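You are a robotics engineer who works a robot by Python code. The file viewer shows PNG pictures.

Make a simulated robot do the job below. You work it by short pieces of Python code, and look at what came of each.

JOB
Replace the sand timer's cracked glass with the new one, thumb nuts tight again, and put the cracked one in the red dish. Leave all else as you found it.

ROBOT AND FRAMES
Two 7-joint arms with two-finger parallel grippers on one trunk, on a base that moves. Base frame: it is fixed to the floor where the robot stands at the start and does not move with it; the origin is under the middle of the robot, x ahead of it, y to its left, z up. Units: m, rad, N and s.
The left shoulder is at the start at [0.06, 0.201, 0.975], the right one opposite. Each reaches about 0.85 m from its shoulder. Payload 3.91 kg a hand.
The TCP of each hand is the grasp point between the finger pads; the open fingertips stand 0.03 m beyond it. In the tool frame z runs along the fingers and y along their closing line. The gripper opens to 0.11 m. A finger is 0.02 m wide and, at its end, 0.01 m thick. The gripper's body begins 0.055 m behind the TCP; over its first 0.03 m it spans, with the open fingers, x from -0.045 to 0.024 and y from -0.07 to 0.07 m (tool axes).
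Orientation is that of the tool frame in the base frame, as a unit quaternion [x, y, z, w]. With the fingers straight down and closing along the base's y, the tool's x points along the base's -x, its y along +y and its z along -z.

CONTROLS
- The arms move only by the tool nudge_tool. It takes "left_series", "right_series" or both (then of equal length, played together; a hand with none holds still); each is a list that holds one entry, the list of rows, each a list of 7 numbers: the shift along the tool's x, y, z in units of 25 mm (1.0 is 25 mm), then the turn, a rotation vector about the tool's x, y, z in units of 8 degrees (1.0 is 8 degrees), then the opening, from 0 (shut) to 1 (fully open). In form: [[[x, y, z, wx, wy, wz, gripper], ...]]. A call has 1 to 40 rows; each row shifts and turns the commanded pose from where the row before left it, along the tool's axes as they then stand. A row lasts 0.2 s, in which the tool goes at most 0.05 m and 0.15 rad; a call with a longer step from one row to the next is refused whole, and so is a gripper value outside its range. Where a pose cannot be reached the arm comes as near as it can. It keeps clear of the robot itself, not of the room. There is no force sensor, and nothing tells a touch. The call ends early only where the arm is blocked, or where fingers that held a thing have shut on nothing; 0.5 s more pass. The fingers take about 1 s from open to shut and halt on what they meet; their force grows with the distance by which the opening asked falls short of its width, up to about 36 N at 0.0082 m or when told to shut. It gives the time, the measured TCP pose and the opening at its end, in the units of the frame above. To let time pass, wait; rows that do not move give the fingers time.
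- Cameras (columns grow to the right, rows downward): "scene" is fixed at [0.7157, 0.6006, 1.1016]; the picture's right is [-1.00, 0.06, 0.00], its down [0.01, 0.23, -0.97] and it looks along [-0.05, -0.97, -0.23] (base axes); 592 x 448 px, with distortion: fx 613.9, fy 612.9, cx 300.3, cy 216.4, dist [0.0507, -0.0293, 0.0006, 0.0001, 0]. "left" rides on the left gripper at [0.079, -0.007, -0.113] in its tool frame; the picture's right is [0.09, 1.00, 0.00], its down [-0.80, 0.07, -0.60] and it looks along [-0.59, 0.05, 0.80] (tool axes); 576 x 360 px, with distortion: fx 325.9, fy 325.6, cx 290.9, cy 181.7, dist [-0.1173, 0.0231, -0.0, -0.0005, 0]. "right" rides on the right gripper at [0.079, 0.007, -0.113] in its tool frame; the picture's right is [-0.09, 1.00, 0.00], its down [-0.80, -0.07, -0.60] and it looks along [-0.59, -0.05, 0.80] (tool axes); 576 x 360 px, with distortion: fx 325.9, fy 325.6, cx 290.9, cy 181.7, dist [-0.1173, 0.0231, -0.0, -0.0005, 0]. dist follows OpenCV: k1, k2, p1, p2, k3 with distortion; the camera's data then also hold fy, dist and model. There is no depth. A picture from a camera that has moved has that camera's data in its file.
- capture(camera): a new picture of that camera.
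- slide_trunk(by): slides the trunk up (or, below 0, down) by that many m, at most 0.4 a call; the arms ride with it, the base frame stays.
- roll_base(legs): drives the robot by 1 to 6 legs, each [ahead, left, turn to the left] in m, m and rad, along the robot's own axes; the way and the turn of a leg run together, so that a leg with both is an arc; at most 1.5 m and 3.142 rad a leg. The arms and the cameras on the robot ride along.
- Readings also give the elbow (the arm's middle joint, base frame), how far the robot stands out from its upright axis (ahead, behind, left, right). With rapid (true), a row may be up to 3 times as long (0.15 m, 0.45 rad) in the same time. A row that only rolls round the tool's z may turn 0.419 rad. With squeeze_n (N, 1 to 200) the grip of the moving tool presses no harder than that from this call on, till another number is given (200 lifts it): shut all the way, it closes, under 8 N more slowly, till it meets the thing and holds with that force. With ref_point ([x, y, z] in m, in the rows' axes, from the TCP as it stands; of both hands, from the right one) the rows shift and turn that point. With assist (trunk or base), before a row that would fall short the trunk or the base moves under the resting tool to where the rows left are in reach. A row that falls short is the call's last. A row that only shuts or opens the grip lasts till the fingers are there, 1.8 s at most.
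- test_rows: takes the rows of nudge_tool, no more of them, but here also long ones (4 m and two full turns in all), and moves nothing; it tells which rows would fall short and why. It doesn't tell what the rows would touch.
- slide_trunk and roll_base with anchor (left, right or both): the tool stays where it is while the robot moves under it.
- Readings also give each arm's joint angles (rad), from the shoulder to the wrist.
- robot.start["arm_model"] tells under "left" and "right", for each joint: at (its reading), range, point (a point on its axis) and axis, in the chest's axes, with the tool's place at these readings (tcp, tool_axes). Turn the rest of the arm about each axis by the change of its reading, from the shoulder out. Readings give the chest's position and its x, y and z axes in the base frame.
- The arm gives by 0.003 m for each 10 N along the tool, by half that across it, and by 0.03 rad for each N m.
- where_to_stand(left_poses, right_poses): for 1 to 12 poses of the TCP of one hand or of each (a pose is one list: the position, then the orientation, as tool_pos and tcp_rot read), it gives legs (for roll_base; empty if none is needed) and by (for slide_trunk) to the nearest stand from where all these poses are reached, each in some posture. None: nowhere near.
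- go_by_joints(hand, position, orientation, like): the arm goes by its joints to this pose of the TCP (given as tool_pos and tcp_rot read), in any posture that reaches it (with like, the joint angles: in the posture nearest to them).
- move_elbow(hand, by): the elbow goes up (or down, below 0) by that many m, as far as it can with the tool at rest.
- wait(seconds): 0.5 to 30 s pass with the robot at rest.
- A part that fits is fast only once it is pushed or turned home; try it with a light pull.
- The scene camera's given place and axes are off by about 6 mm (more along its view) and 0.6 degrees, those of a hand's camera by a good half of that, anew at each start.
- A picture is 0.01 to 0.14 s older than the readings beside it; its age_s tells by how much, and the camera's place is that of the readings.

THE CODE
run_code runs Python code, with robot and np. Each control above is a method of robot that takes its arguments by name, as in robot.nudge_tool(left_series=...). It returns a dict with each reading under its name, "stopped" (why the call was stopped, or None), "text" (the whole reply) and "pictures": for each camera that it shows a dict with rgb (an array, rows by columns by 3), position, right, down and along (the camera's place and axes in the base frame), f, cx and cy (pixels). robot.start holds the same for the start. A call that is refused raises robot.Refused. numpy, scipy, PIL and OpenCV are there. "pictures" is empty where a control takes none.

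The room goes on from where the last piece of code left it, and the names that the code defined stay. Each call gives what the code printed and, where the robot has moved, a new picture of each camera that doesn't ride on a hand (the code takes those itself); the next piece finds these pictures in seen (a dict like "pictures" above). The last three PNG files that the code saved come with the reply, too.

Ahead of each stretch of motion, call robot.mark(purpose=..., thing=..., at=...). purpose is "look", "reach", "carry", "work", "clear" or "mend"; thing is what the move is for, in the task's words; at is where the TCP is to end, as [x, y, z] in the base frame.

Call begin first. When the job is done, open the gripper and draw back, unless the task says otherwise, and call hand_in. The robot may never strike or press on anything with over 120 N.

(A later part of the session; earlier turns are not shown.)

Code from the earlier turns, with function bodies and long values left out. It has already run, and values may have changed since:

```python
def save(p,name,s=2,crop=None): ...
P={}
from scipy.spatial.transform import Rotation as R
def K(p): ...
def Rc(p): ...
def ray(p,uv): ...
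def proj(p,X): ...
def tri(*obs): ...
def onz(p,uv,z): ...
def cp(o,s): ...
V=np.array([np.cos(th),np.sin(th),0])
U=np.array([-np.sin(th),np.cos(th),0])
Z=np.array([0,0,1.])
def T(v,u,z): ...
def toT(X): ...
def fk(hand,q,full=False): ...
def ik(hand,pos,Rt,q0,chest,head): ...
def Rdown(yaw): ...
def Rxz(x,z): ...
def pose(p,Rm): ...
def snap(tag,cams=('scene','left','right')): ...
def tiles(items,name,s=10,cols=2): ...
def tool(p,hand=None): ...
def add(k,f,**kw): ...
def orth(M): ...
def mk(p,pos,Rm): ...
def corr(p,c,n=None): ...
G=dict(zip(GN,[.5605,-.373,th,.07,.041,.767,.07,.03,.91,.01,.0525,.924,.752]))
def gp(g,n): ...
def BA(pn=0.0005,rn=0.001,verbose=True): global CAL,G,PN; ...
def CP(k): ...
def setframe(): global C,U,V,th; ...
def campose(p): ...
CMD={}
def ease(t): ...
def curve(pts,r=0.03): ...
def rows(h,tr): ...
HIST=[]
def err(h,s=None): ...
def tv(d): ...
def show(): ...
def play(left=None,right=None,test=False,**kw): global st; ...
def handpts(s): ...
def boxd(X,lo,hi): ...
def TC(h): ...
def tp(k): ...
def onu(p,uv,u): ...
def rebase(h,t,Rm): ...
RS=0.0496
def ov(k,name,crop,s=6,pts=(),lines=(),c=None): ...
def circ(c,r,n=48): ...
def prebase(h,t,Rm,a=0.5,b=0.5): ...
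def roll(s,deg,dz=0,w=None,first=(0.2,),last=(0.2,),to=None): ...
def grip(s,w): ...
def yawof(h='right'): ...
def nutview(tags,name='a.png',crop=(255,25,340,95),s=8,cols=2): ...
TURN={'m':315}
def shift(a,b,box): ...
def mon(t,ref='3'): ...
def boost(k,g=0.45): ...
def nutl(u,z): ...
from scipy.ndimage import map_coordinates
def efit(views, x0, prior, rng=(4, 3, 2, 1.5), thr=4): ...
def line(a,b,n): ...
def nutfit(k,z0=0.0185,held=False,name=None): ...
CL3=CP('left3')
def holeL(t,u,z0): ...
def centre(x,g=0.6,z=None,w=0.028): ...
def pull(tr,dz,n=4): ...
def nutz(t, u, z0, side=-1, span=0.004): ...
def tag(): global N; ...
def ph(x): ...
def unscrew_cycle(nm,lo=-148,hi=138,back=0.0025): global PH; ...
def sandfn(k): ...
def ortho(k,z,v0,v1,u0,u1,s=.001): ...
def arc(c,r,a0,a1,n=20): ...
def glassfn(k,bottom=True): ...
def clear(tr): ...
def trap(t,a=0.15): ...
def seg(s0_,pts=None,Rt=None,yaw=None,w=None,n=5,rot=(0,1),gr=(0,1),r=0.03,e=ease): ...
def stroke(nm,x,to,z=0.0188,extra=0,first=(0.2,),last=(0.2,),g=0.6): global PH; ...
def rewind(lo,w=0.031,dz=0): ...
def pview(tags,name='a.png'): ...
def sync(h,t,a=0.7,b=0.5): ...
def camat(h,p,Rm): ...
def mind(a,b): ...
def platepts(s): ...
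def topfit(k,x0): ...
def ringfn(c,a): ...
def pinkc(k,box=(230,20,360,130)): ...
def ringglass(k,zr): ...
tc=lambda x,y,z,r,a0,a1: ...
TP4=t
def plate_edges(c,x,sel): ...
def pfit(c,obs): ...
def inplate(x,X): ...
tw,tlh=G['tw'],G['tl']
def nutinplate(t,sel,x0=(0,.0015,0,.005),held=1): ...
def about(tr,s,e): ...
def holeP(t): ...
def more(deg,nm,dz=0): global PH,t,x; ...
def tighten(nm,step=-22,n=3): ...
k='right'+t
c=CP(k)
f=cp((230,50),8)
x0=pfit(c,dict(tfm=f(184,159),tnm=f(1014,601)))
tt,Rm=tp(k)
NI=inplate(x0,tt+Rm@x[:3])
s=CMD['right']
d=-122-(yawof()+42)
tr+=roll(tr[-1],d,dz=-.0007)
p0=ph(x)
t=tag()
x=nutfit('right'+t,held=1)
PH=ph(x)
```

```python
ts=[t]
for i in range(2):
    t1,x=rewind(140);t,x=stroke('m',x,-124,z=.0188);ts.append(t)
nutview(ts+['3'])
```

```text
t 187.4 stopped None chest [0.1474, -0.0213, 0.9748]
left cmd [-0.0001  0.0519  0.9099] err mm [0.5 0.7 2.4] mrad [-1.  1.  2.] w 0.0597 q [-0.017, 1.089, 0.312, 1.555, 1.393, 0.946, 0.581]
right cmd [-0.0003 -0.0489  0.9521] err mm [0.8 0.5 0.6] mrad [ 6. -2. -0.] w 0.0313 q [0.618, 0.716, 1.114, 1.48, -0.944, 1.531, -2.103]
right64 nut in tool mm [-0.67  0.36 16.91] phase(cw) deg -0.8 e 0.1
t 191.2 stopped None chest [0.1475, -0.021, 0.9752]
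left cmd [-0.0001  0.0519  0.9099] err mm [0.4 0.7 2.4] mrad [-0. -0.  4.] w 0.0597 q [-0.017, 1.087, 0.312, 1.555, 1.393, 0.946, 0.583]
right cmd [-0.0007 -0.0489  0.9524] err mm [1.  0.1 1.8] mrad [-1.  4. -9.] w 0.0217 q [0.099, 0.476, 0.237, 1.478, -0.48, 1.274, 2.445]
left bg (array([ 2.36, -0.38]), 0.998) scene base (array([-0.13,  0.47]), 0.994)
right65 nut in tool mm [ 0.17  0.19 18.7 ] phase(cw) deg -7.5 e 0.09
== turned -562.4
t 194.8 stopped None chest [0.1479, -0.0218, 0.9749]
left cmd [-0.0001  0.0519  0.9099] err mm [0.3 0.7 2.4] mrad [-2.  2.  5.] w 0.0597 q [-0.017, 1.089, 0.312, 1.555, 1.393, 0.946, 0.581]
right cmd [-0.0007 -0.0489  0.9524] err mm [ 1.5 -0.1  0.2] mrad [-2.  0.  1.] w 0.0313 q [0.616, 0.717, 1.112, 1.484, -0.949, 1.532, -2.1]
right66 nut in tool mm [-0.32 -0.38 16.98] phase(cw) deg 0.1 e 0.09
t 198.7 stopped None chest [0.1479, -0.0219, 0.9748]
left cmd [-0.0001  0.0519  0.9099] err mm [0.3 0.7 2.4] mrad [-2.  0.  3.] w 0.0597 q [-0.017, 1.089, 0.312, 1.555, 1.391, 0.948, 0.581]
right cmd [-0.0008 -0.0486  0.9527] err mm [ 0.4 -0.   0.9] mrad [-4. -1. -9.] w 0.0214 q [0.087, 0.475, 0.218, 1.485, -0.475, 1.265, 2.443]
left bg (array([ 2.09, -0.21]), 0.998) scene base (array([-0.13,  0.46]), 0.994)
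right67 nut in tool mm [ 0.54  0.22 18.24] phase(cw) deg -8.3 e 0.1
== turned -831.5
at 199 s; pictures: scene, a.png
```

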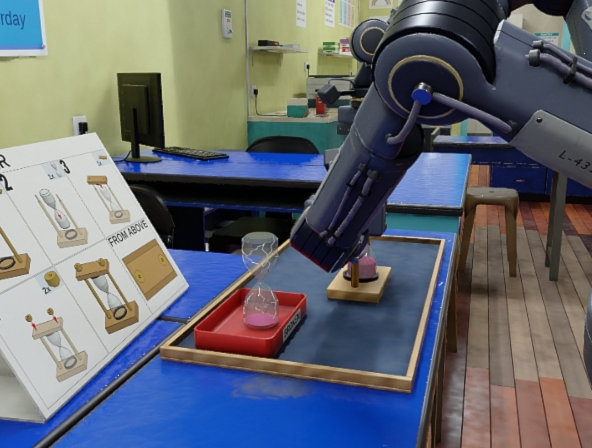

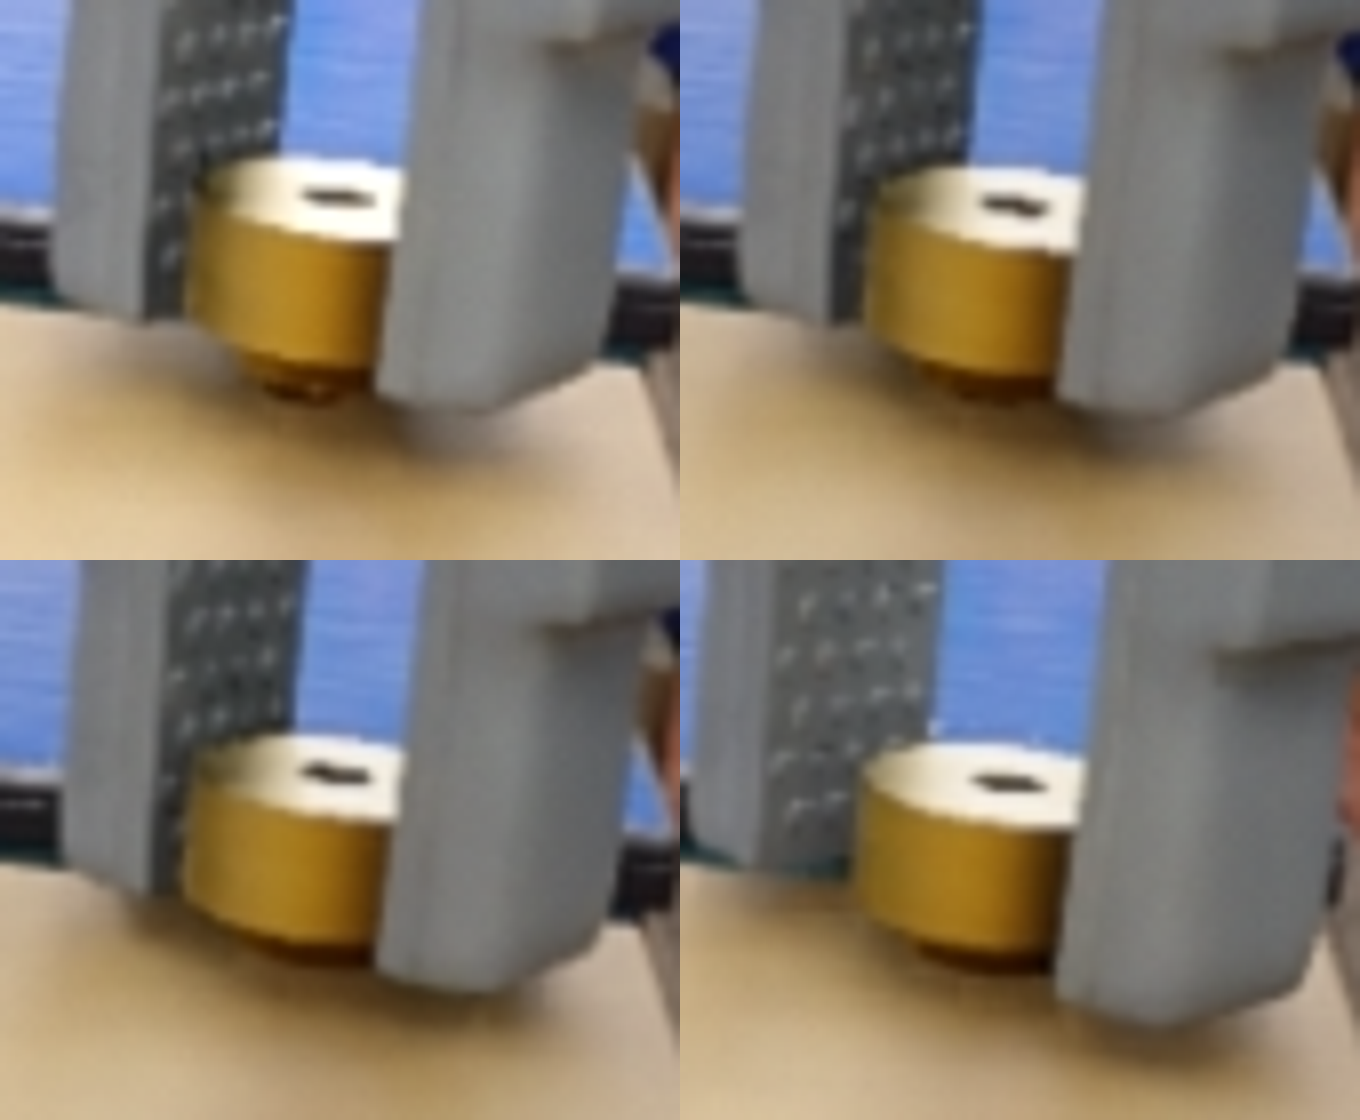

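```python
t1,x=rewind(165);TT0=t1;print(yawof())
t,x=stroke('m',x,yawof()-272,z=.0188,last=(0.2,0.1));mon(t,TT0)
nutview([t,'3']);tiles([(boost('right'+a,.7),(260,115,322,180)) for a in('3',t)],'c.png',9)
```

```text
t 202.8 stopped None chest [0.1479, -0.0218, 0.9746]
left cmd [-0.0001  0.0519  0.9099] err mm [0.3 0.7 2.4] mrad [-1.  1.  2.] w 0.0597 q [-0.017, 1.089, 0.312, 1.555, 1.391, 0.946, 0.583]
right cmd [-0.0008 -0.0486  0.9527] err mm [ 0.9  1.7 -0.5] mrad [2. 2. 0.] w 0.0316 q [0.644, 0.759, 1.19, 1.484, -0.998, 1.576, -2.604]
right68 nut in tool mm [-0.28  0.96 18.6 ] phase(cw) deg 0.8 e 0.13
-175.6829549017667
t 207.0 stopped None chest [0.1479, -0.0217, 0.975]
left cmd [-0.0001  0.0519  0.9099] err mm [0.3 0.7 2.4] mrad [-0. -0.  4.] w 0.0597 q [-0.017, 1.089, 0.312, 1.553, 1.391, 0.948, 0.585]
right cmd [-0.0009 -0.0492  0.952 ] err mm [ 0.7  0.2 -0.1] mrad [ 1. -3. -1.] w 0.0214 q [0.175, 0.487, 0.342, 1.487, -0.531, 1.283, 1.841]
left bg (array([ 1.72, -0.49]), 0.999) scene base (array([-0.1 ,  0.52]), 0.991)
right69 nut in tool mm [ 0.65  0.24 18.06] phase(cw) deg 8.8 e 0.1
== turned -1111.5
left bg (array([-0.21, -0.1 ]), 0.999) scene base (array([-0.05,  0.1 ]), 0.997)
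at 207 s; pictures: scene, a.png, c.png
```

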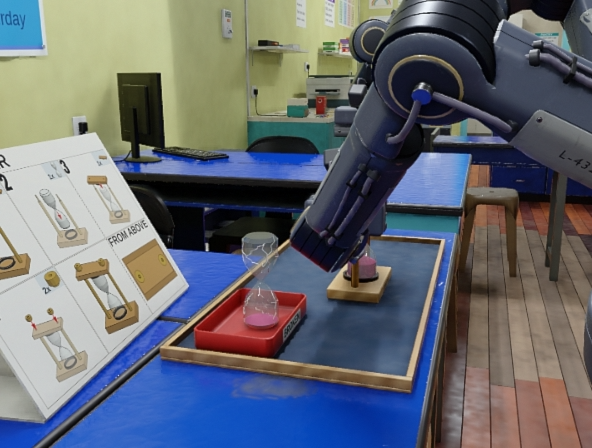

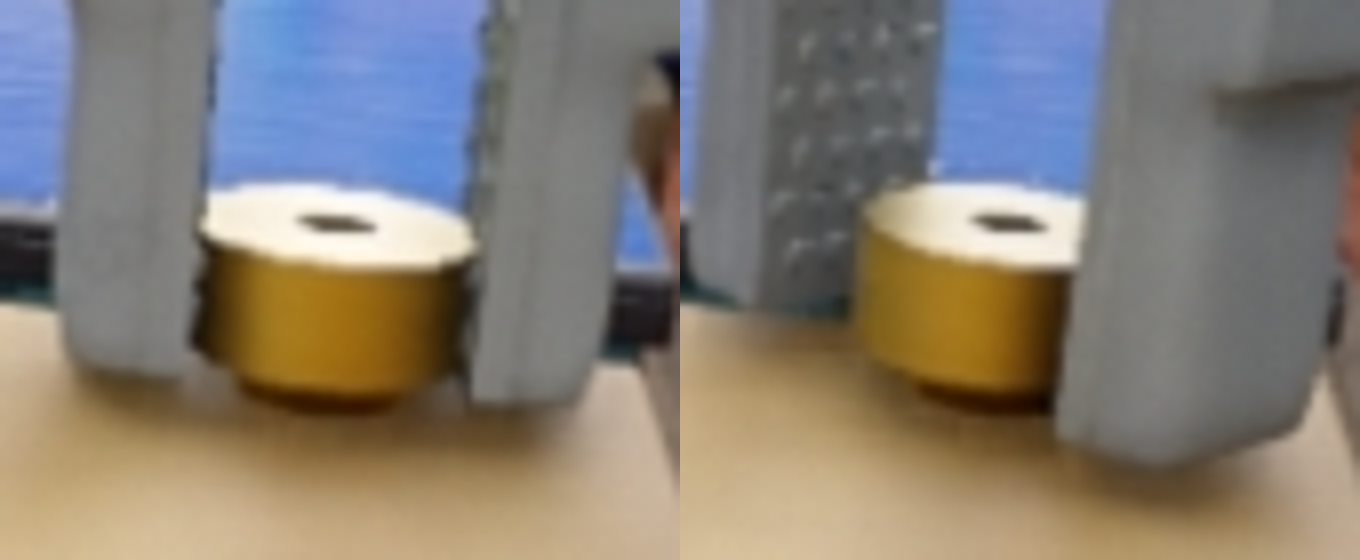

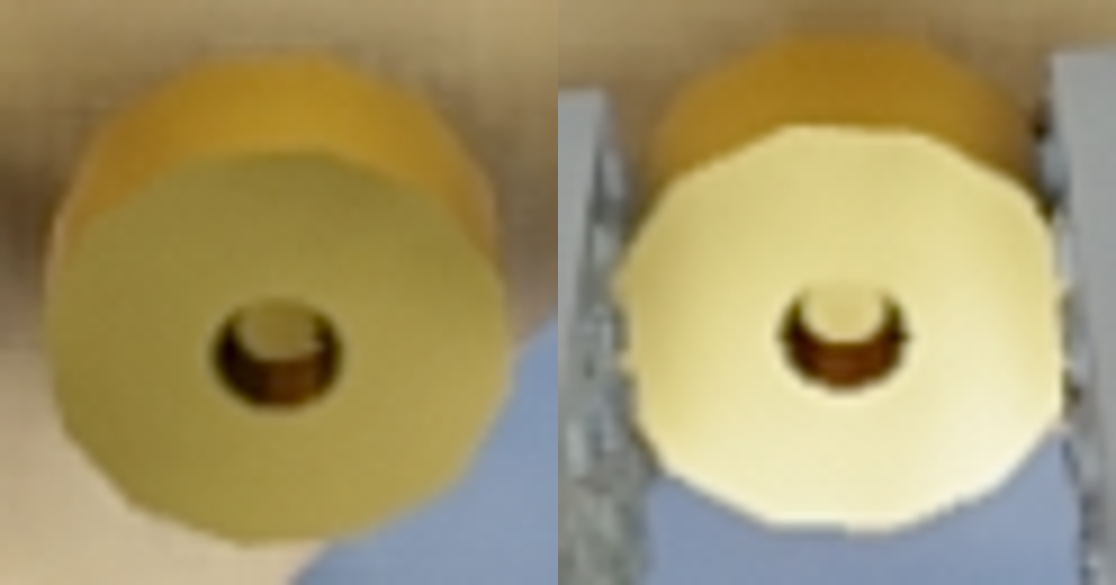

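```python
ta=t;more(-20,'m');tiles([(boost('right'+a,.7),(260,115,322,180)) for a in(ta,t)],'c.png',9)
```

```text
t 208.1 stopped None chest [0.1479, -0.0216, 0.975]
left cmd [-0.0001  0.0519  0.9099] err mm [0.3 0.7 2.4] mrad [-1.  1.  2.] w 0.0597 q [-0.019, 1.089, 0.312, 1.553, 1.389, 0.948, 0.585]
right cmd [-0.0009 -0.0492  0.952 ] err mm [ 0.6  0.3 -0.2] mrad [-1. -1. -5.] w 0.0214 q [0.122, 0.478, 0.267, 1.487, -0.496, 1.269, 2.169]
left bg (array([-0.32, -0.15]), 0.999) scene base (array([0.01, 0.1 ]), 0.998)
right70 nut in tool mm [ 0.62  0.22 18.13] phase(cw) deg 8.4 e 0.11
== yaw -107.7 turned -1131.1
at 208 s; pictures: scene, c.png
```

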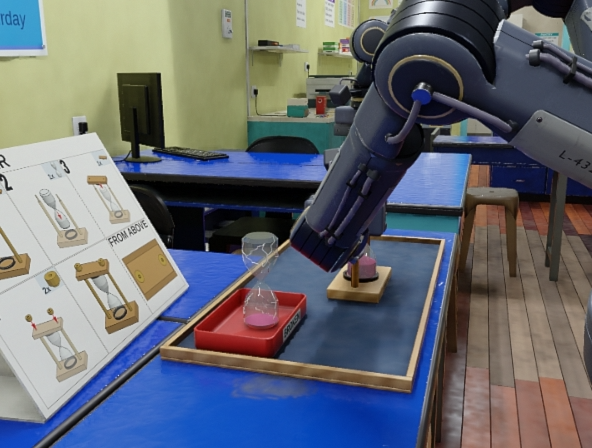

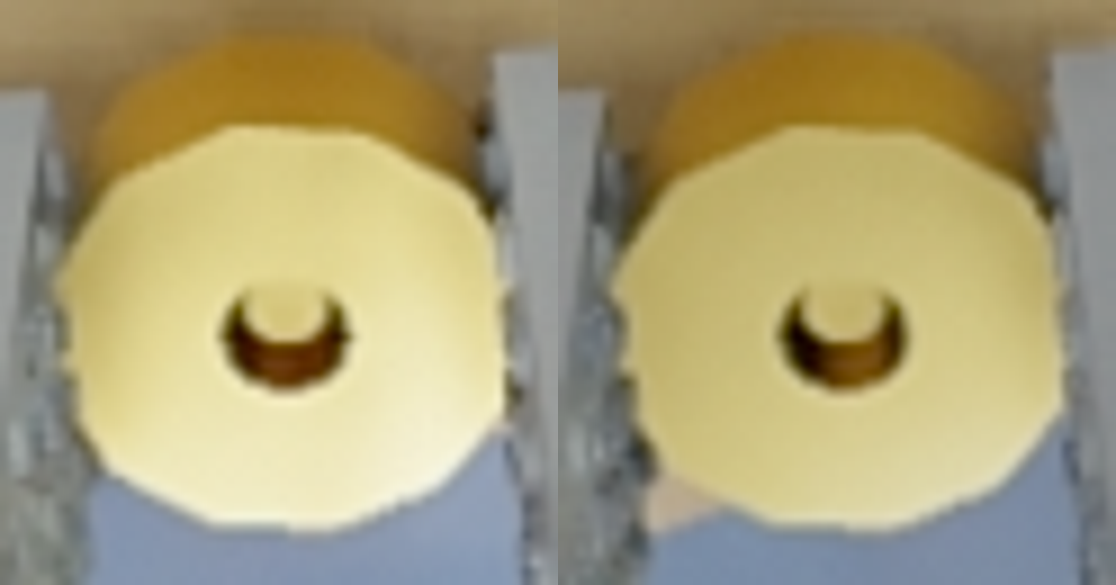

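```python
ta=t;more(-20,'m');tiles([(boost('right'+a,.7),(260,115,322,180)) for a in(ta,t)],'c.png',9)
```

```text
t 209.0 stopped None chest [0.1478, -0.0217, 0.9754]
left cmd [-0.0001  0.0519  0.9099] err mm [0.3 0.7 2.4] mrad [-1.  3.  4.] w 0.0597 q [-0.017, 1.091, 0.311, 1.553, 1.389, 0.948, 0.585]
right cmd [-0.0009 -0.0492  0.952 ] err mm [ 0.5  0.4 -0.2] mrad [-3.  0.  5.] w 0.0214 q [0.094, 0.478, 0.229, 1.485, -0.478, 1.265, 2.499]
left bg (array([-0.33, -0.25]), 0.999) scene base (array([0.09, 0.09]), 0.998)
right71 nut in tool mm [ 0.34  0.2  18.62] phase(cw) deg 7.9 e 0.13
== yaw -127.7 turned -1150.6
at 209 s; pictures: scene, c.png
```

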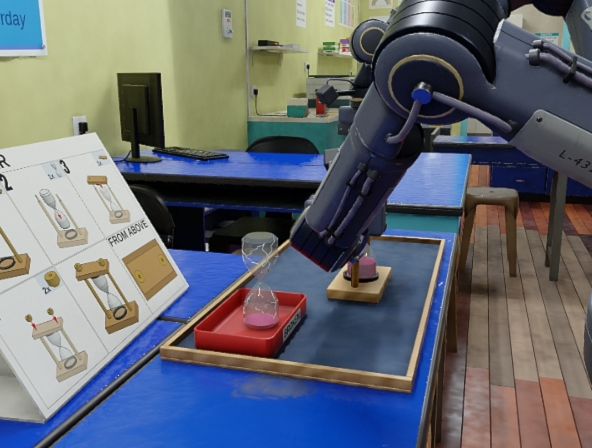

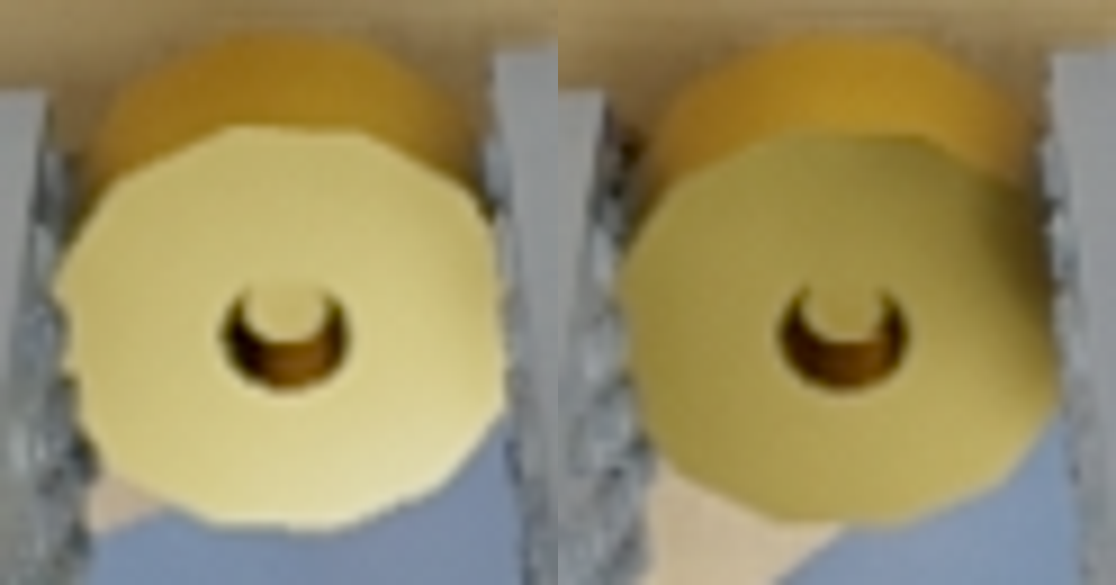

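```python
r_=robot.test_rows(right_series=[[[0,0,0,0,0,20/8/3,.013/.11]]*3])['text'];print(r_)
if 'every row' in r_:
    ta=t;more(-20,'m');tiles([(boost('right'+a,.7),(260,115,322,180)) for a in(ta,t)],'c.png',9)
```

```text
every row is in reach
t 210.0 stopped None chest [0.148, -0.0217, 0.9753]
left cmd [-0.0001  0.0519  0.9099] err mm [0.3 0.7 2.4] mrad [-1.  1.  2.] w 0.0597 q [-0.017, 1.089, 0.311, 1.553, 1.389, 0.948, 0.585]
right cmd [-0.0009 -0.0492  0.952 ] err mm [ 0.2  0.4 -0.2] mrad [ 2. -4. -1.] w 0.0214 q [0.042, 0.469, 0.152, 1.492, -0.443, 1.246, 2.827]
left bg (array([-0.29, -0.31]), 0.999) scene base (array([0.05, 0.09]), 0.999)
right72 nut in tool mm [-0.1   0.14 19.3 ] phase(cw) deg 7.5 e 0.12
== yaw -147.7 turned -1170.2
at 210 s; pictures: scene, c.png
```

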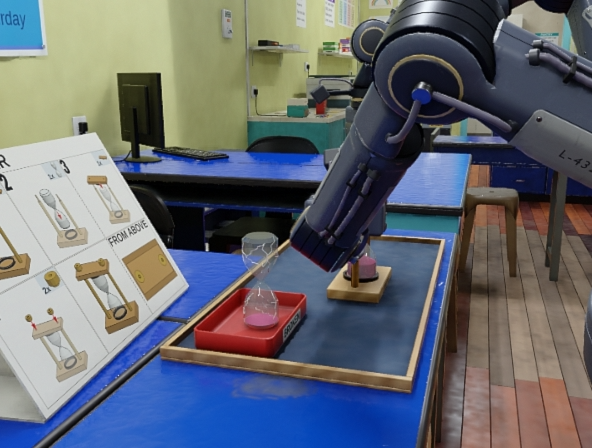

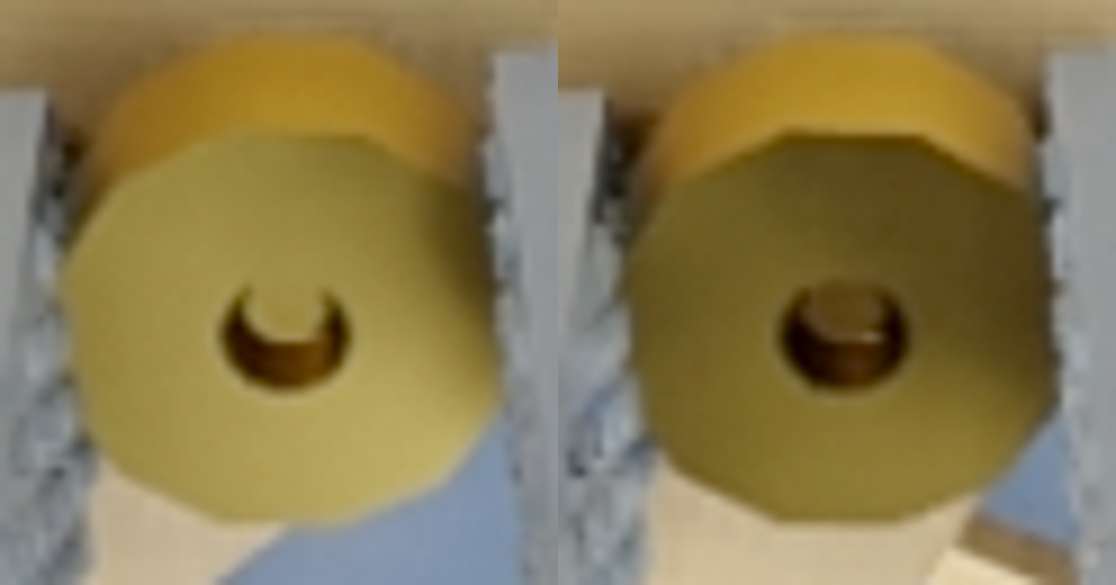

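```python
tr=grip(CMD['right'],0.031);tr+=roll(tr[-1],90)
play(right=tr);t=tag();snap(t);TT0=t;x=nutfit('right'+t);p0=ph(x)
tr=centre(x,z=.0188,w=.027);tr+=grip(tr[-1],.013);s=tr[-1]
tr+=[[s[0],s[1]@R.from_rotvec([0,0,np.radians(20)*i/3]).as_matrix(),s[2]] for i in(1,2,3)]
play(right=tr);t=tag();snap(t);mon(t,TT0);x=nutfit('right'+t,held=1);PH=ph(x);TURN['m']+=-20-((PH-p0+15)%30-15);print(yawof(),TURN)
tiles([(boost('right'+a,.7),(260,115,322,180)) for a in(TT0,t)],'c.png',9)
```

```text
t 212.1 stopped None chest [0.1479, -0.0216, 0.9753]
left cmd [-0.0001  0.0519  0.9099] err mm [0.3 0.6 2.4] mrad [0. 3. 1.] w 0.0597 q [-0.019, 1.089, 0.311, 1.553, 1.389, 0.948, 0.585]
right cmd [-0.0009 -0.0492  0.952 ] err mm [1.  1.9 0.7] mrad [ 2.  6. -3.] w 0.0314 q [0.23, 0.501, 0.426, 1.485, -0.565, 1.3, 1.347]
right73 nut in tool mm [-0.33 -0.18 17.73] phase(cw) deg 7.3 e 0.1
t 214.1 stopped None chest [0.148, -0.0214, 0.9751]
left cmd [-0.0001  0.0519  0.9099] err mm [0.3 0.6 2.4] mrad [-1.  1.  2.] w 0.0597 q [-0.019, 1.089, 0.311, 1.553, 1.389, 0.946, 0.585]
right cmd [-0.0009 -0.0494  0.9527] err mm [-0.7  1.3  0.4] mrad [5. 2. 5.] w 0.0209 q [0.199, 0.489, 0.377, 1.485, -0.539, 1.29, 1.67]
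left bg (array([ 0.03, -0.06]), 1.0) scene base (array([0.02, 0.05]), 0.999)
right74 nut in tool mm [-0.23  0.2  19.04] phase(cw) deg 6.8 e 0.12
-77.68295490176665 {'m': np.float64(-1189.6690361190701), 'p': np.float64(-1145.4864763962187)}
at 214 s; pictures: scene, c.png
```

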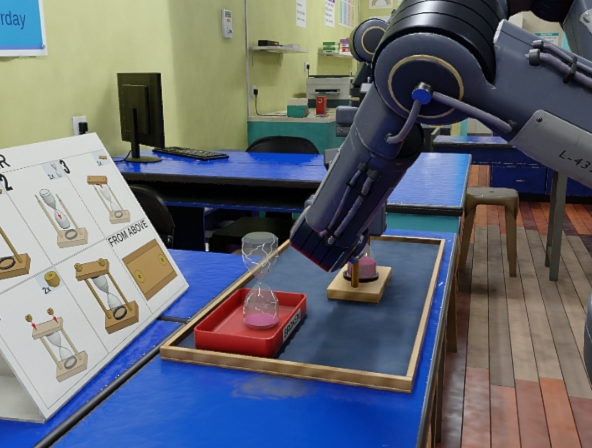

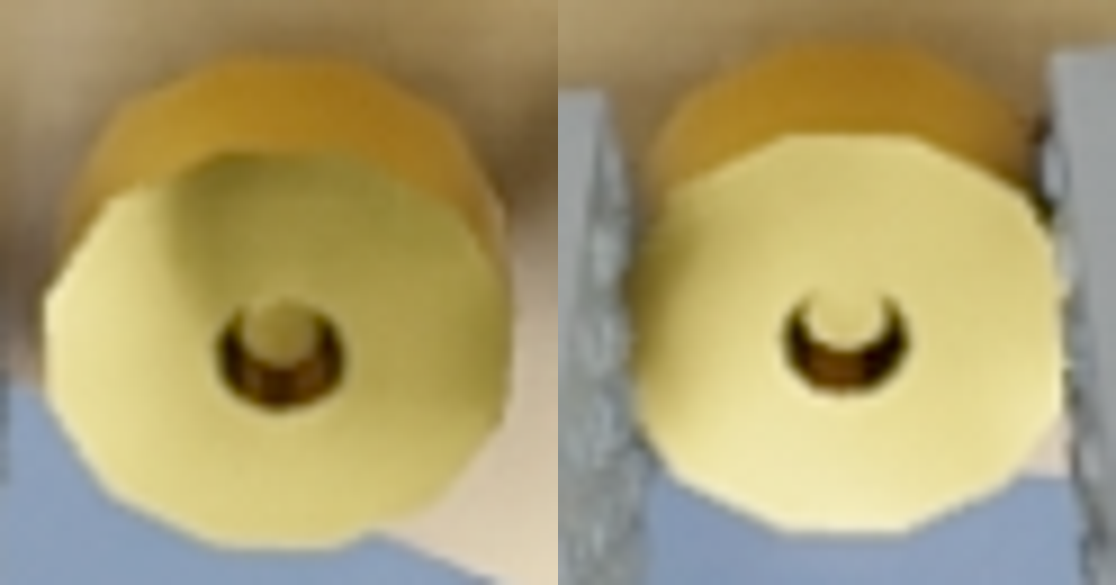

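```python
def rimz(t,box):
    g=P['left'+t]['rgb'].astype(float);x0,y0,x1,y1=box;o=[]
    for xx in range(x0,x1):
        d=np.linalg.norm(np.diff(g[y0:y1,xx],axis=0),axis=1);j=d.argmax();w=d[max(0,j-1):j+2];o.append(y0+.5+(np.arange(max(0,j-1),max(0,j-1)+len(w))*w).sum()/w.sum())
    return round(float(np.mean(o)),2)
for a in('3','5','63','65','67','69','70','71','73','74'):
    print(a,'front rim',rimz(a,(289,53 if a in('63','65') else 55,299,61)),'plate far edge',rimz(a,(252,60,256,68)),'near nut',holeP(a)[0])
nutview(['3','69','70','74'],crop=(270,40,325,85),s=12)
```

```text
3 front rim 57.31 plate far edge 62.36 near nut [296.77 119.03]
5 front rim 56.11 plate far edge 62.47 near nut [296.5 119. ]
63 front rim 54.0 plate far edge 62.38 near nut [301.27 119.35]
65 front rim 54.98 plate far edge 62.33 near nut [301.12 119.45]
67 front rim 56.21 plate far edge 62.32 near nut [296.14 119.2 ]
69 front rim 57.28 plate far edge 62.3 near nut [295.64 119.09]
70 front rim 57.38 plate far edge 62.34 near nut [295.64 119.09]
71 front rim 57.37 plate far edge 62.33 near nut [301.59 119.34]
73 front rim 57.44 plate far edge 63.94 near nut [295.69 119.13]
74 front rim 57.43 plate far edge 62.35 near nut [295.69 119.13]
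at 214 s; pictures: a.png
```

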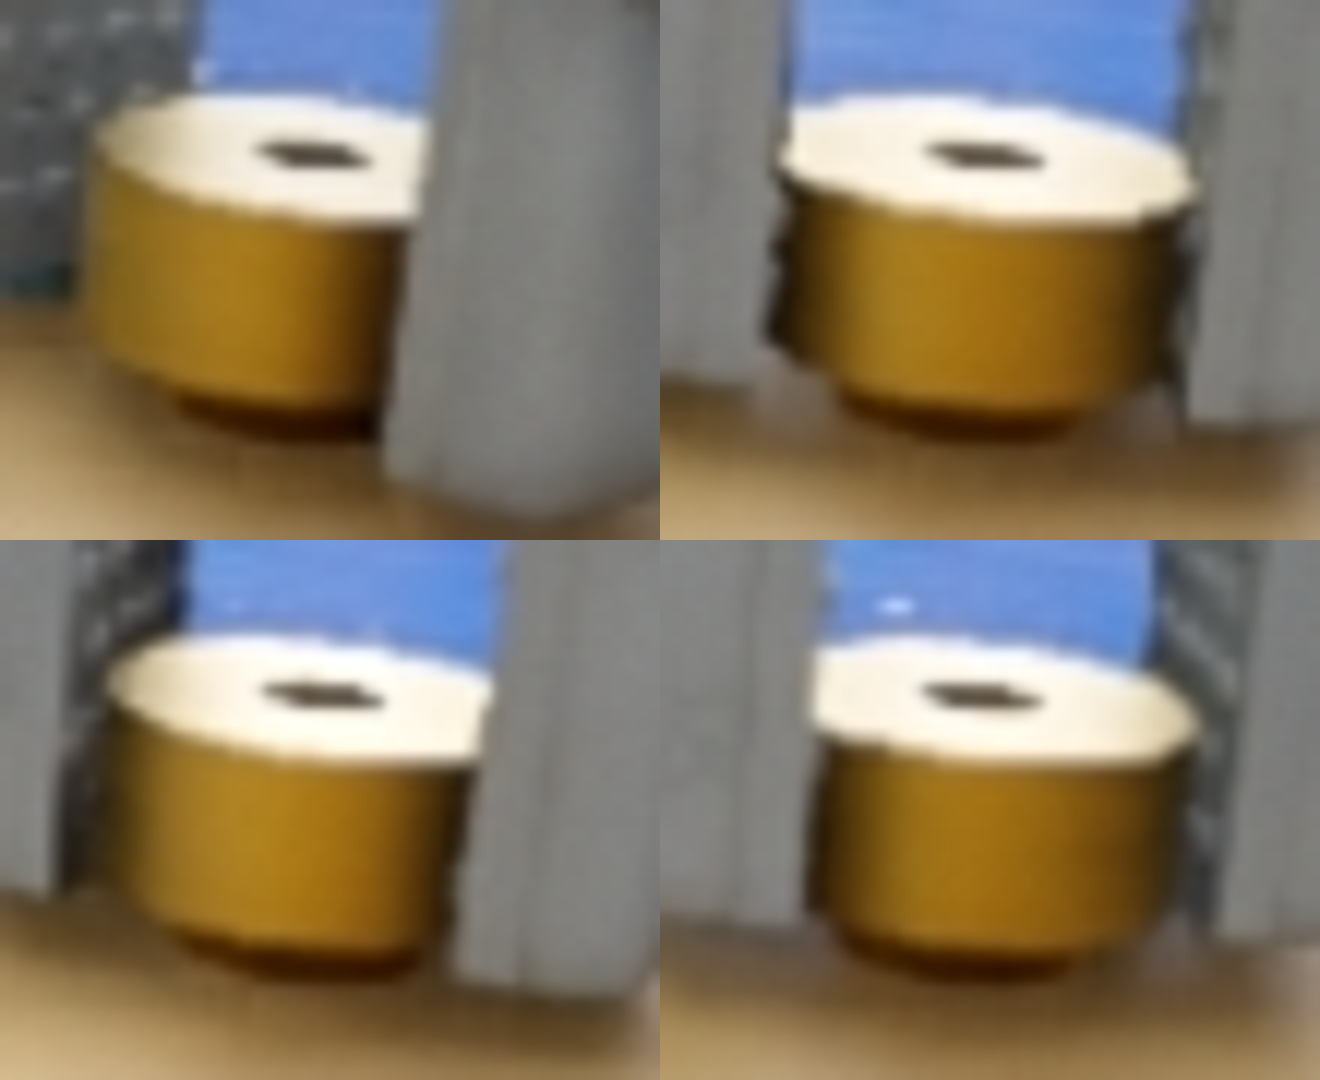

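```python
ta=t;more(-20,'m');print(rimz(t,(289,55,299,61)));tiles([(boost('right'+a,.7),(260,115,322,180)) for a in(ta,t)],'c.png',9)
```

```text
t 215.0 stopped None chest [0.1476, -0.0214, 0.9752]
left cmd [-0.0001  0.0519  0.9099] err mm [0.4 0.6 2.4] mrad [-0. -0.  0.] w 0.0597 q [-0.019, 1.091, 0.311, 1.552, 1.389, 0.946, 0.586]
right cmd [-0.0009 -0.0494  0.9527] err mm [-0.3  1.4  0.3] mrad [1. 2. 4.] w 0.0209 q [0.143, 0.485, 0.3, 1.48, -0.508, 1.283, 1.997]
left bg (array([ 0.08, -0.11]), 1.0) scene base (array([0.06, 0.04]), 0.998)
right75 nut in tool mm [-0.34  0.18 19.28] phase(cw) deg 6.4 e 0.12
== yaw -97.7 turned -1209.3
57.43
at 215 s; pictures: scene, c.png
```

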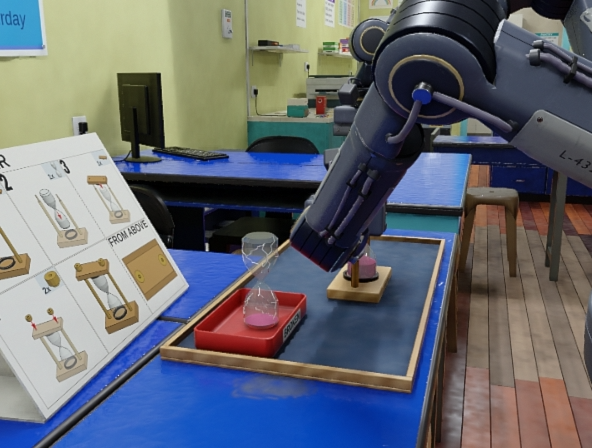

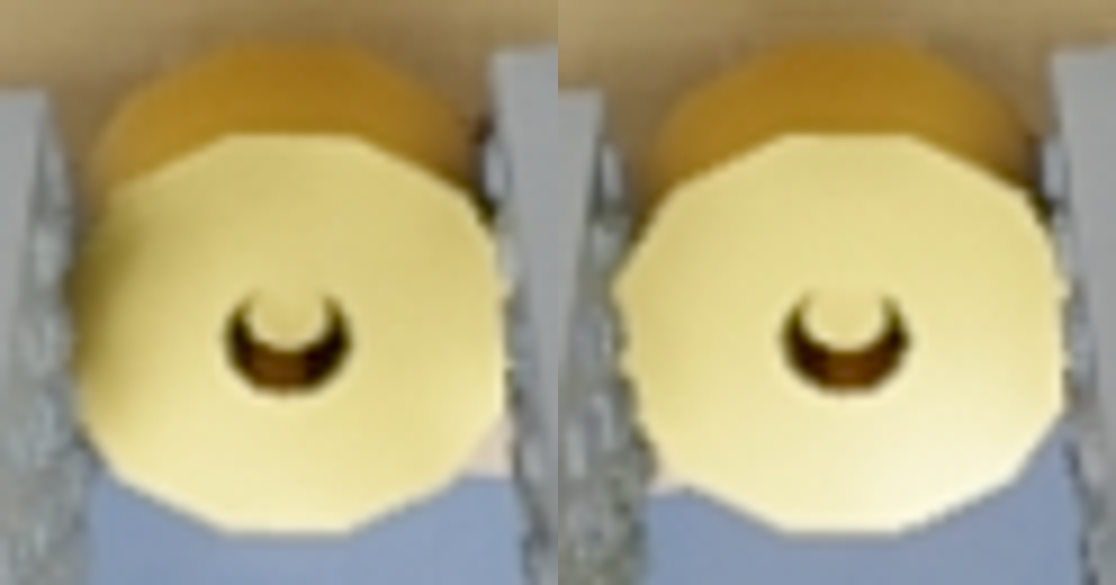

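```python
def cmdat(tg):
    T_=P['right'+tg]['st']['t'];return min(HIST,key=lambda h:abs(h[1]['t']-T_))[0]['right']
bw,bl,bz=G['bw'],G['bl'],G['bz']
def visyaw(tg):
    k='right'+tg;c=CP(k);tt,Rm=tp(k);camv=toT(c['position'])[0];sg=-1 if camv>0 else 1
    # silhouette edges on the side away from the camera: top plate's long edge
    def vis(q): return (q[:,1]<215)&(q[:,1]>3)&(q[:,0]>3)&(q[:,0]<572)&~((q[:,1]>112)&(np.abs(q[:,0]-291)<66+(q[:,1]-112)*.42))
    us=np.arange(-.063,.018,.002);ok=vis(proj(c,[T(sg*tw,u,G['tz']) for u in us]))
    sel_=[((sg*tw,u),(sg*tw,u+.002)) for u in us[ok]]
    if len(sel_)<8: return None
    x_,e=efit([(P[k]['rgb'],lambda x:plate_edges(c,x,sel_)[0])],[.0005,.002,0,0],[.003,.0001,.0001,.03],rng=(4,2,1.5));return round(x_[3]*1e3,1),len(sel_)
for tg in [str(i) for i in list(range(44,58))+list(range(63,76))]:
    cm=cmdat(tg);a=R.from_matrix(tool(P['right'+tg])[1]@cm[1].T).as_rotvec()[2];b=R.from_matrix(tp('right'+tg)[1]@cm[1].T).as_rotvec()[2]
    s_=P['right'+tg]['st'];Rf=np.array(s_['chest axes']).T@fk('right',s_['right_joint angles'])[1];j=R.from_matrix(orth(Rf)@cm[1].T).as_rotvec()[2]
    v_=visyaw(tg);x_=-cm[1][:,0]
    print(tg,'yaw',round(np.degrees(np.arctan2(x_@U,x_@V))),'w',s_['right_grip_width'],'lag read/cam/joints',round(a*1e3,1),round(b*1e3,1),round(j*1e3,1),'vision',None if v_ is None else (round(b*1e3-v_[0],1),v_[1]))
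```

```text
44 yaw -130 w 0.0214 lag read/cam/joints -8.5 -8.5 -7.2 vision None
45 yaw 180 w 0.0314 lag read/cam/joints 2.0 4.1 3.2 vision (np.float64(-5.6), 34)
46 yaw -125 w 0.0211 lag read/cam/joints -1.5 -3.0 -2.6 vision None
47 yaw 165 w 0.0312 lag read/cam/joints 1.4 -0.6 -1.3 vision (np.float64(-7.6), 40)
48 yaw -125 w 0.0227 lag read/cam/joints -4.0 -2.1 -3.3 vision None
49 yaw 149 w 0.0308 lag read/cam/joints -4.3 -1.1 -2.6 vision (np.float64(-4.7), 41)
50 yaw 9 w 0.0228 lag read/cam/joints 1.8 1.3 0.7 vision (np.float64(7.5), 33)
51 yaw -11 w 0.0228 lag read/cam/joints -5.5 -3.4 -4.9 vision None
52 yaw -33 w 0.0228 lag read/cam/joints 1.9 0.3 -2.2 vision None
53 yaw -55 w 0.0228 lag read/cam/joints 0.1 1.8 1.3 vision None
54 yaw -69 w 0.0228 lag read/cam/joints -1.1 0.6 -1.0 vision None
55 yaw -89 w 0.0228 lag read/cam/joints 0.3 1.3 1.5 vision None
56 yaw -101 w 0.0217 lag read/cam/joints -6.1 -5.4 -5.2 vision None
57 yaw -101 w 0.0306 lag read/cam/joints 1.1 0.9 -0.3 vision None
63 yaw -122 w 0.0215 lag read/cam/joints -3.2 -4.4 -5.8 vision (np.float64(-1.5), 21)
64 yaw 154 w 0.0313 lag read/cam/joints -0.3 1.0 0.6 vision None
65 yaw -124 w 0.0217 lag read/cam/joints -8.8 -5.3 -6.9 vision (np.float64(9.8), 22)
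66 yaw 154 w 0.0313 lag read/cam/joints 1.1 3.5 3.4 vision None
67 yaw -124 w 0.0214 lag read/cam/joints -8.8 -7.5 -8.0 vision (np.float64(0.6), 22)
68 yaw -176 w 0.0316 lag read/cam/joints 0.1 -1.8 -0.2 vision None
69 yaw -88 w 0.0214 lag read/cam/joints -1.5 1.7 -0.7 vision (np.float64(-1.8), 23)
70 yaw -108 w 0.0214 lag read/cam/joints -5.5 -2.5 -3.4 vision (np.float64(-4.6), 25)
71 yaw -128 w 0.0214 lag read/cam/joints 5.5 3.2 4.6 vision (np.float64(13.1), 21)
72 yaw -148 w 0.0214 lag read/cam/joints -1.3 -0.3 0.2 vision (np.float64(-1.1), 16)
73 yaw -58 w 0.0314 lag read/cam/joints -3.1 -2.1 -2.0 vision (np.float64(6.4), 22)
74 yaw -78 w 0.0209 lag read/cam/joints 4.5 3.0 3.3 vision (np.float64(7.8), 24)
75 yaw -98 w 0.0209 lag read/cam/joints 4.4 4.7 3.6 vision (np.float64(5.6), 25)
at 215 s; pictures: none, as the robot has not moved
```

```python
robot.mark(purpose='clear',thing='tightened far thumb nut',at=list(map(float,CMD['right'][0])))
play(right=grip(CMD['right'],0.031));t=tag();snap(t);x=nutfit('right'+t)
s=CMD['right'];nm_=s[0]+s[1]@x[:3];tg_=nm_+U*2*RS+V*.0007+Z*.0205
tr=seg(s,[s[0]+Z*.03,tg_+Z*.03,tg_],yaw=np.radians(-60.5-yawof()),n=12,r=0.015,rot=(.15,.85))
print([toT(a[0]).round(3) for a in tr])
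robot.mark(purpose='reach',thing='near thumb nut (final tightening)',at=list(map(float,tr[-1][0])))
play(right=tr);t=tag();snap(t);TT0=t;x=nutfit('right'+t,z0=.02);pview([t])
```

```text
t 215.7 stopped None chest [0.1479, -0.0216, 0.9751]
left cmd [-0.0001  0.0519  0.9099] err mm [0.4 0.6 2.3] mrad [0. 1. 5.] w 0.0597 q [-0.019, 1.089, 0.312, 1.553, 1.389, 0.948, 0.583]
right cmd [-0.0009 -0.0494  0.9527] err mm [3.1 1.  0.6] mrad [-0.  3. -7.] w 0.0312 q [0.143, 0.489, 0.297, 1.477, -0.508, 1.283, 2.005]
right76 nut in tool mm [ 0.24 -1.31 18.55] phase(cw) deg 5.6 e 0.12
[array([-0.001, -0.049,  0.956]), array([-0.001, -0.049,  0.964]), array([-0.001, -0.048,  0.976]), array([-0.001, -0.035,  0.983]), array([-0.001, -0.018,  0.983]), array([-0.001,  0.   ,  0.984]), array([-0.001,  0.019,  0.984]), array([-0.001,  0.036,  0.984]), array([-0.001,  0.049,  0.978]), array([-0.001,  0.05 ,  0.966]), array([-0.001,  0.05 ,  0.958]), array([-0.001,  0.05 ,  0.955])]
t 218.4 stopped None chest [0.1481, -0.0215, 0.9751]
left cmd [-0.0001  0.0519  0.9099] err mm [0.3 0.7 2.3] mrad [0. 1. 5.] w 0.0597 q [-0.019, 1.089, 0.312, 1.553, 1.391, 0.946, 0.583]
right cmd [-0.0015  0.0502  0.9546] err mm [3.  0.2 1. ] mrad [ 5. -4. -2.] w 0.0312 q [0.031, 0.586, 0.45, 1.468, -0.59, 1.318, 1.63]
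right77 nut in tool mm [ 1.59  0.14 21.25] phase(cw) deg -8.0 e 0.11
at 218 s; pictures: scene, a.png
```

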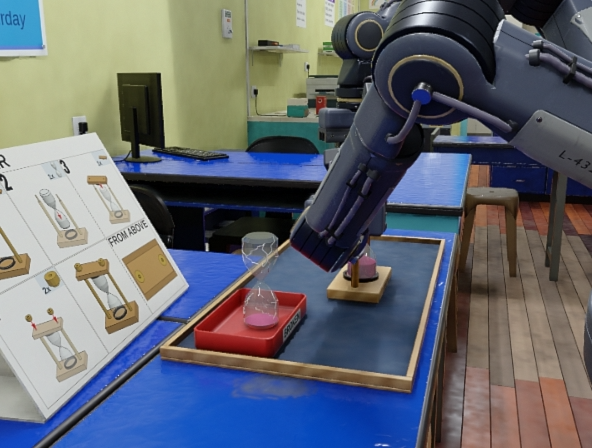

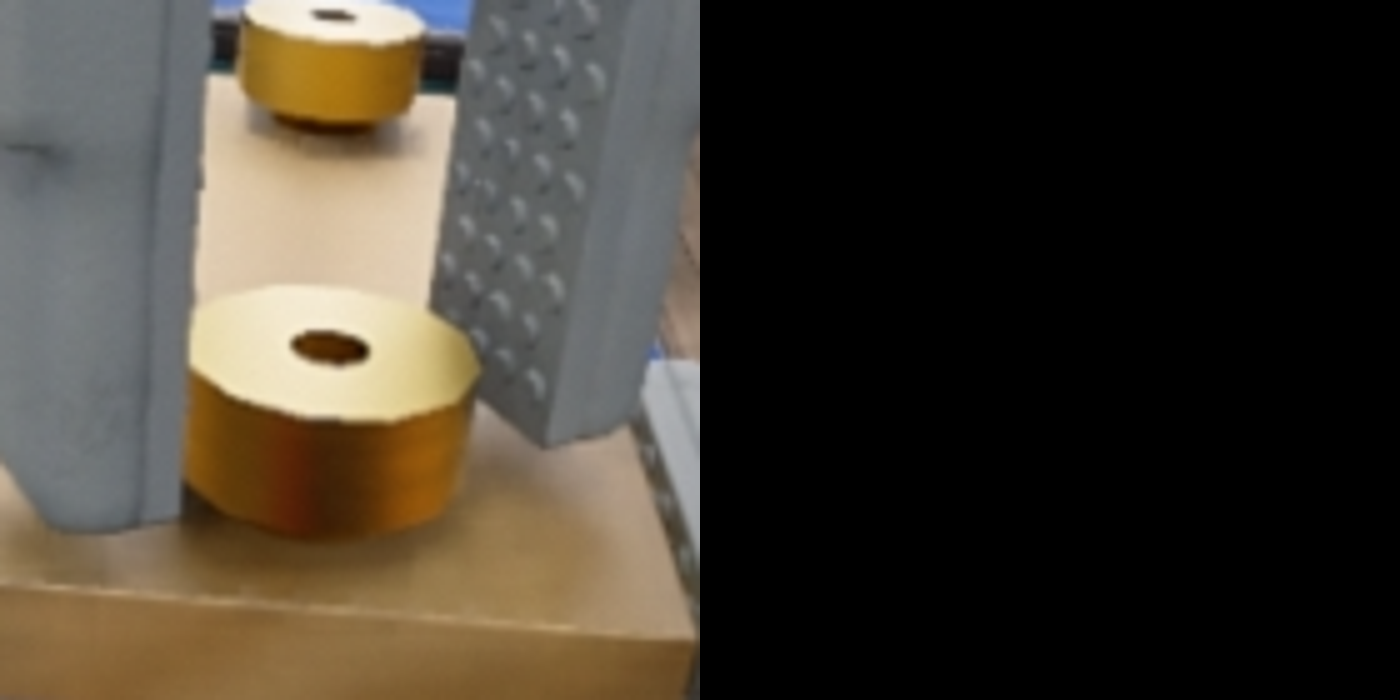

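```python
p0=ph(x);tr=centre(x,g=0.85,z=.0192,w=.027);tr+=grip(tr[-1],.013);s=tr[-1]
tr+=[[s[0],s[1]@R.from_rotvec([0,0,np.radians(40)*i/5]).as_matrix(),s[2]] for i in range(1,6)]
robot.mark(purpose='work',thing='near thumb nut (final tightening)',at=list(map(float,tr[-1][0])))
play(right=tr);t=tag();snap(t);mon(t,TT0);x=nutfit('right'+t,held=1);PH=ph(x);TURN['p']+=-40-((PH-p0+15)%30-15);print(yawof(),TURN,holeP(t))
tiles([(boost('right'+a,.7),(260,115,322,180)) for a in(TT0,t)],'c.png',9)
```

```text
t 220.5 stopped None chest [0.1481, -0.0215, 0.9747]
left cmd [-0.0001  0.0519  0.9099] err mm [0.  0.7 2.3] mrad [-0. -2.  2.] w 0.0597 q [-0.017, 1.089, 0.312, 1.555, 1.391, 0.946, 0.581]
right cmd [-0.002   0.0514  0.9529] err mm [1.9 1.3 1.1] mrad [ 0. -6. -5.] w 0.0214 q [-0.056, 0.567, 0.319, 1.477, -0.524, 1.283, 2.286]
left bg (array([0.  , 0.68]), 0.998) scene base (array([0.12, 0.03]), 0.998)
right78 nut in tool mm [-0.07  0.22 19.58] phase(cw) deg -7.9 e 0.11
-100.49999999999999 {'m': np.float64(-1209.3027379146042), 'p': np.float64(-1185.6377090621354)} (array([295.54, 119.07]), array([  0.37,  49.6 , 932.9 ]), np.int32(82))
at 220 s; pictures: scene, c.png
```

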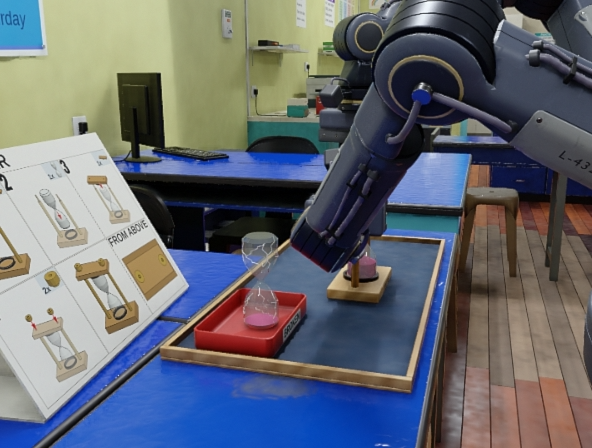

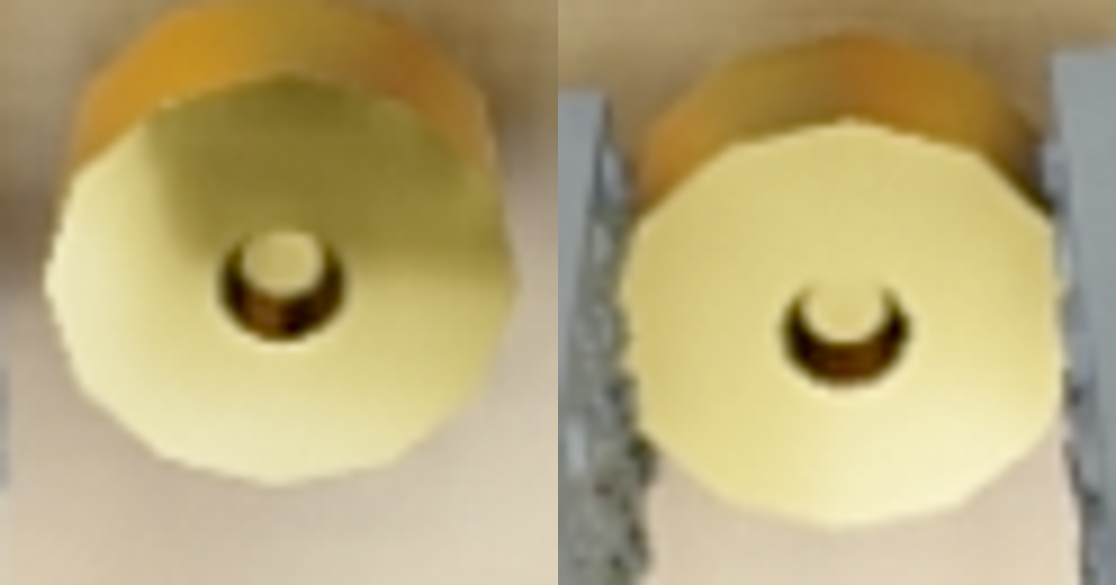

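```python
import io,contextlib
def depth(tg):
    k='right'+tg;held=P[k]['st']['right_grip_width']<.026
    with contextlib.redirect_stdout(io.StringIO()): x=nutfit(k,held=held)
    c=TC('right');g=P[k]['rgb'].astype(float)[...,1]
    def edge(r,zs,dxs,sign,a=.75):
        an=np.linspace(np.pi-a,np.pi+a,25);sc=[]
        for z,dx in zip(zs,dxs):
            q=proj(c,[[x[0]+dx+r*np.cos(b),x[1]+r*np.sin(b),x[2]+z] for b in an])
            sc.append(sign*(map_coordinates(g,[q[:,1]+.6,q[:,0]],order=3)-map_coordinates(g,[q[:,1]-.6,q[:,0]],order=3)).mean())
        sc=np.array(sc);j=sc.argmax();w=np.clip(sc-.5*sc[j],0,None);return (w*np.arange(len(sc))).sum()/w.sum(),sc[j]
    dxs=np.linspace(-.0008,.0008,33);j,s1=edge(.0032,dxs*0,dxs,1);dx=np.interp(j,range(33),dxs)
    zs=np.linspace(.001,.008,71);j,s2=edge(.002,zs,zs*0+dx,-1);return round(np.interp(j,range(71),zs)*1e3,2),round(s1),round(s2)
sets={'m off':[('3',0),('5',315),('7',592),('9',875)],'p off':[('13',0),('15',309),('17',602),('19',913)],
'p on':[('44',312),('46',626),('48',914),('50',1055),('51',1075),('52',1096),('53',1118),('54',1132),('55',1145),('56',1145),('57',1145),('77',1145),('78',1185)],
'm on':[('63',291),('65',562),('67',831),('69',1111),('70',1131),('71',1151),('72',1170),('73',1170),('74',1190),('75',1209),('76',1209)]}
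DD={}
for n,l in sets.items():
    DD[n]=[(a,)+depth(tg) for tg,a in l];print(n,[(a,float(d),s2) for a,d,s1,s2 in DD[n]])
    print('   depth at zero count',[round(float(d-(1 if 'off' in n else -1)*a/360),2) for a,d,_,_ in DD[n]])
for a in('11','12','13','15','17','19','21','22',TP4,'39','48','54','55','56','57','58','59'):
    g=P['left'+a]['rgb'].astype(float)[53:62,288:303,2];w=np.clip(g-.55*g.max(),0,None);yy,xx=np.mgrid[53:62,288:303];print(a,round((w*xx).sum()/w.sum(),2),round((w*yy).sum()/w.sum(),2),end=' | ')
```

```text
m off [(0, 2.68, 46), (315, 3.96, 52), (592, 4.64, 34), (875, 7.77, 44)]
   depth at zero count [2.68, 3.08, 3.0, 5.34]
p off [(0, 2.98, 39), (309, 7.85, 41), (602, 7.78, 31), (913, 7.81, 48)]
   depth at zero count [2.98, 6.99, 6.11, 5.27]
p on [(312, 7.77, 37), (626, 7.79, 51), (914, 3.07, 45), (1055, 5.87, 28), (1075, 4.33, 23), (1096, 2.69, 101), (1118, 2.62, 93), (1132, 2.61, 133), (1145, 2.51, 112), (1145, 2.54, 104), (1145, 2.47, 123), (1145, 2.5, 85), (1185, 2.28, 127)]
   depth at zero count [8.64, 9.53, 5.61, 8.8, 7.32, 5.73, 5.73, 5.75, 5.69, 5.72, 5.65, 5.68, 5.57]
m on [(291, 7.74, 59), (562, 7.8, 63), (831, 3.94, 43), (1111, 2.59, 120), (1131, 2.63, 95), (1151, 2.64, 67), (1170, 2.53, 23), (1170, 2.45, 43), (1190, 2.4, 114), (1209, 2.23, 129), (1209, 2.39, 115)]
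   depth at zero count [8.55, 9.36, 6.25, 5.68, 5.77, 5.84, 5.78, 5.7, 5.71, 5.59, 5.75]
11 295.55 55.01 | 12 296.37 55.23 | 13 295.44 54.56 | 15 295.21 54.51 | 17 295.4 54.52 | 19 295.28 54.5 | 21 295.28 54.75 | 22 295.25 54.79 | 38 295.93 54.39 | 39 296.6 55.45 | 48 296.58 54.8 | 54 295.66 54.53 | 55 295.75 54.58 | 56 295.68 54.53 | 57 295.78 54.51 | 58 295.59 54.69 | 59 295.25 54.72 |
at 220 s; pictures: none, as the robot has not moved
```

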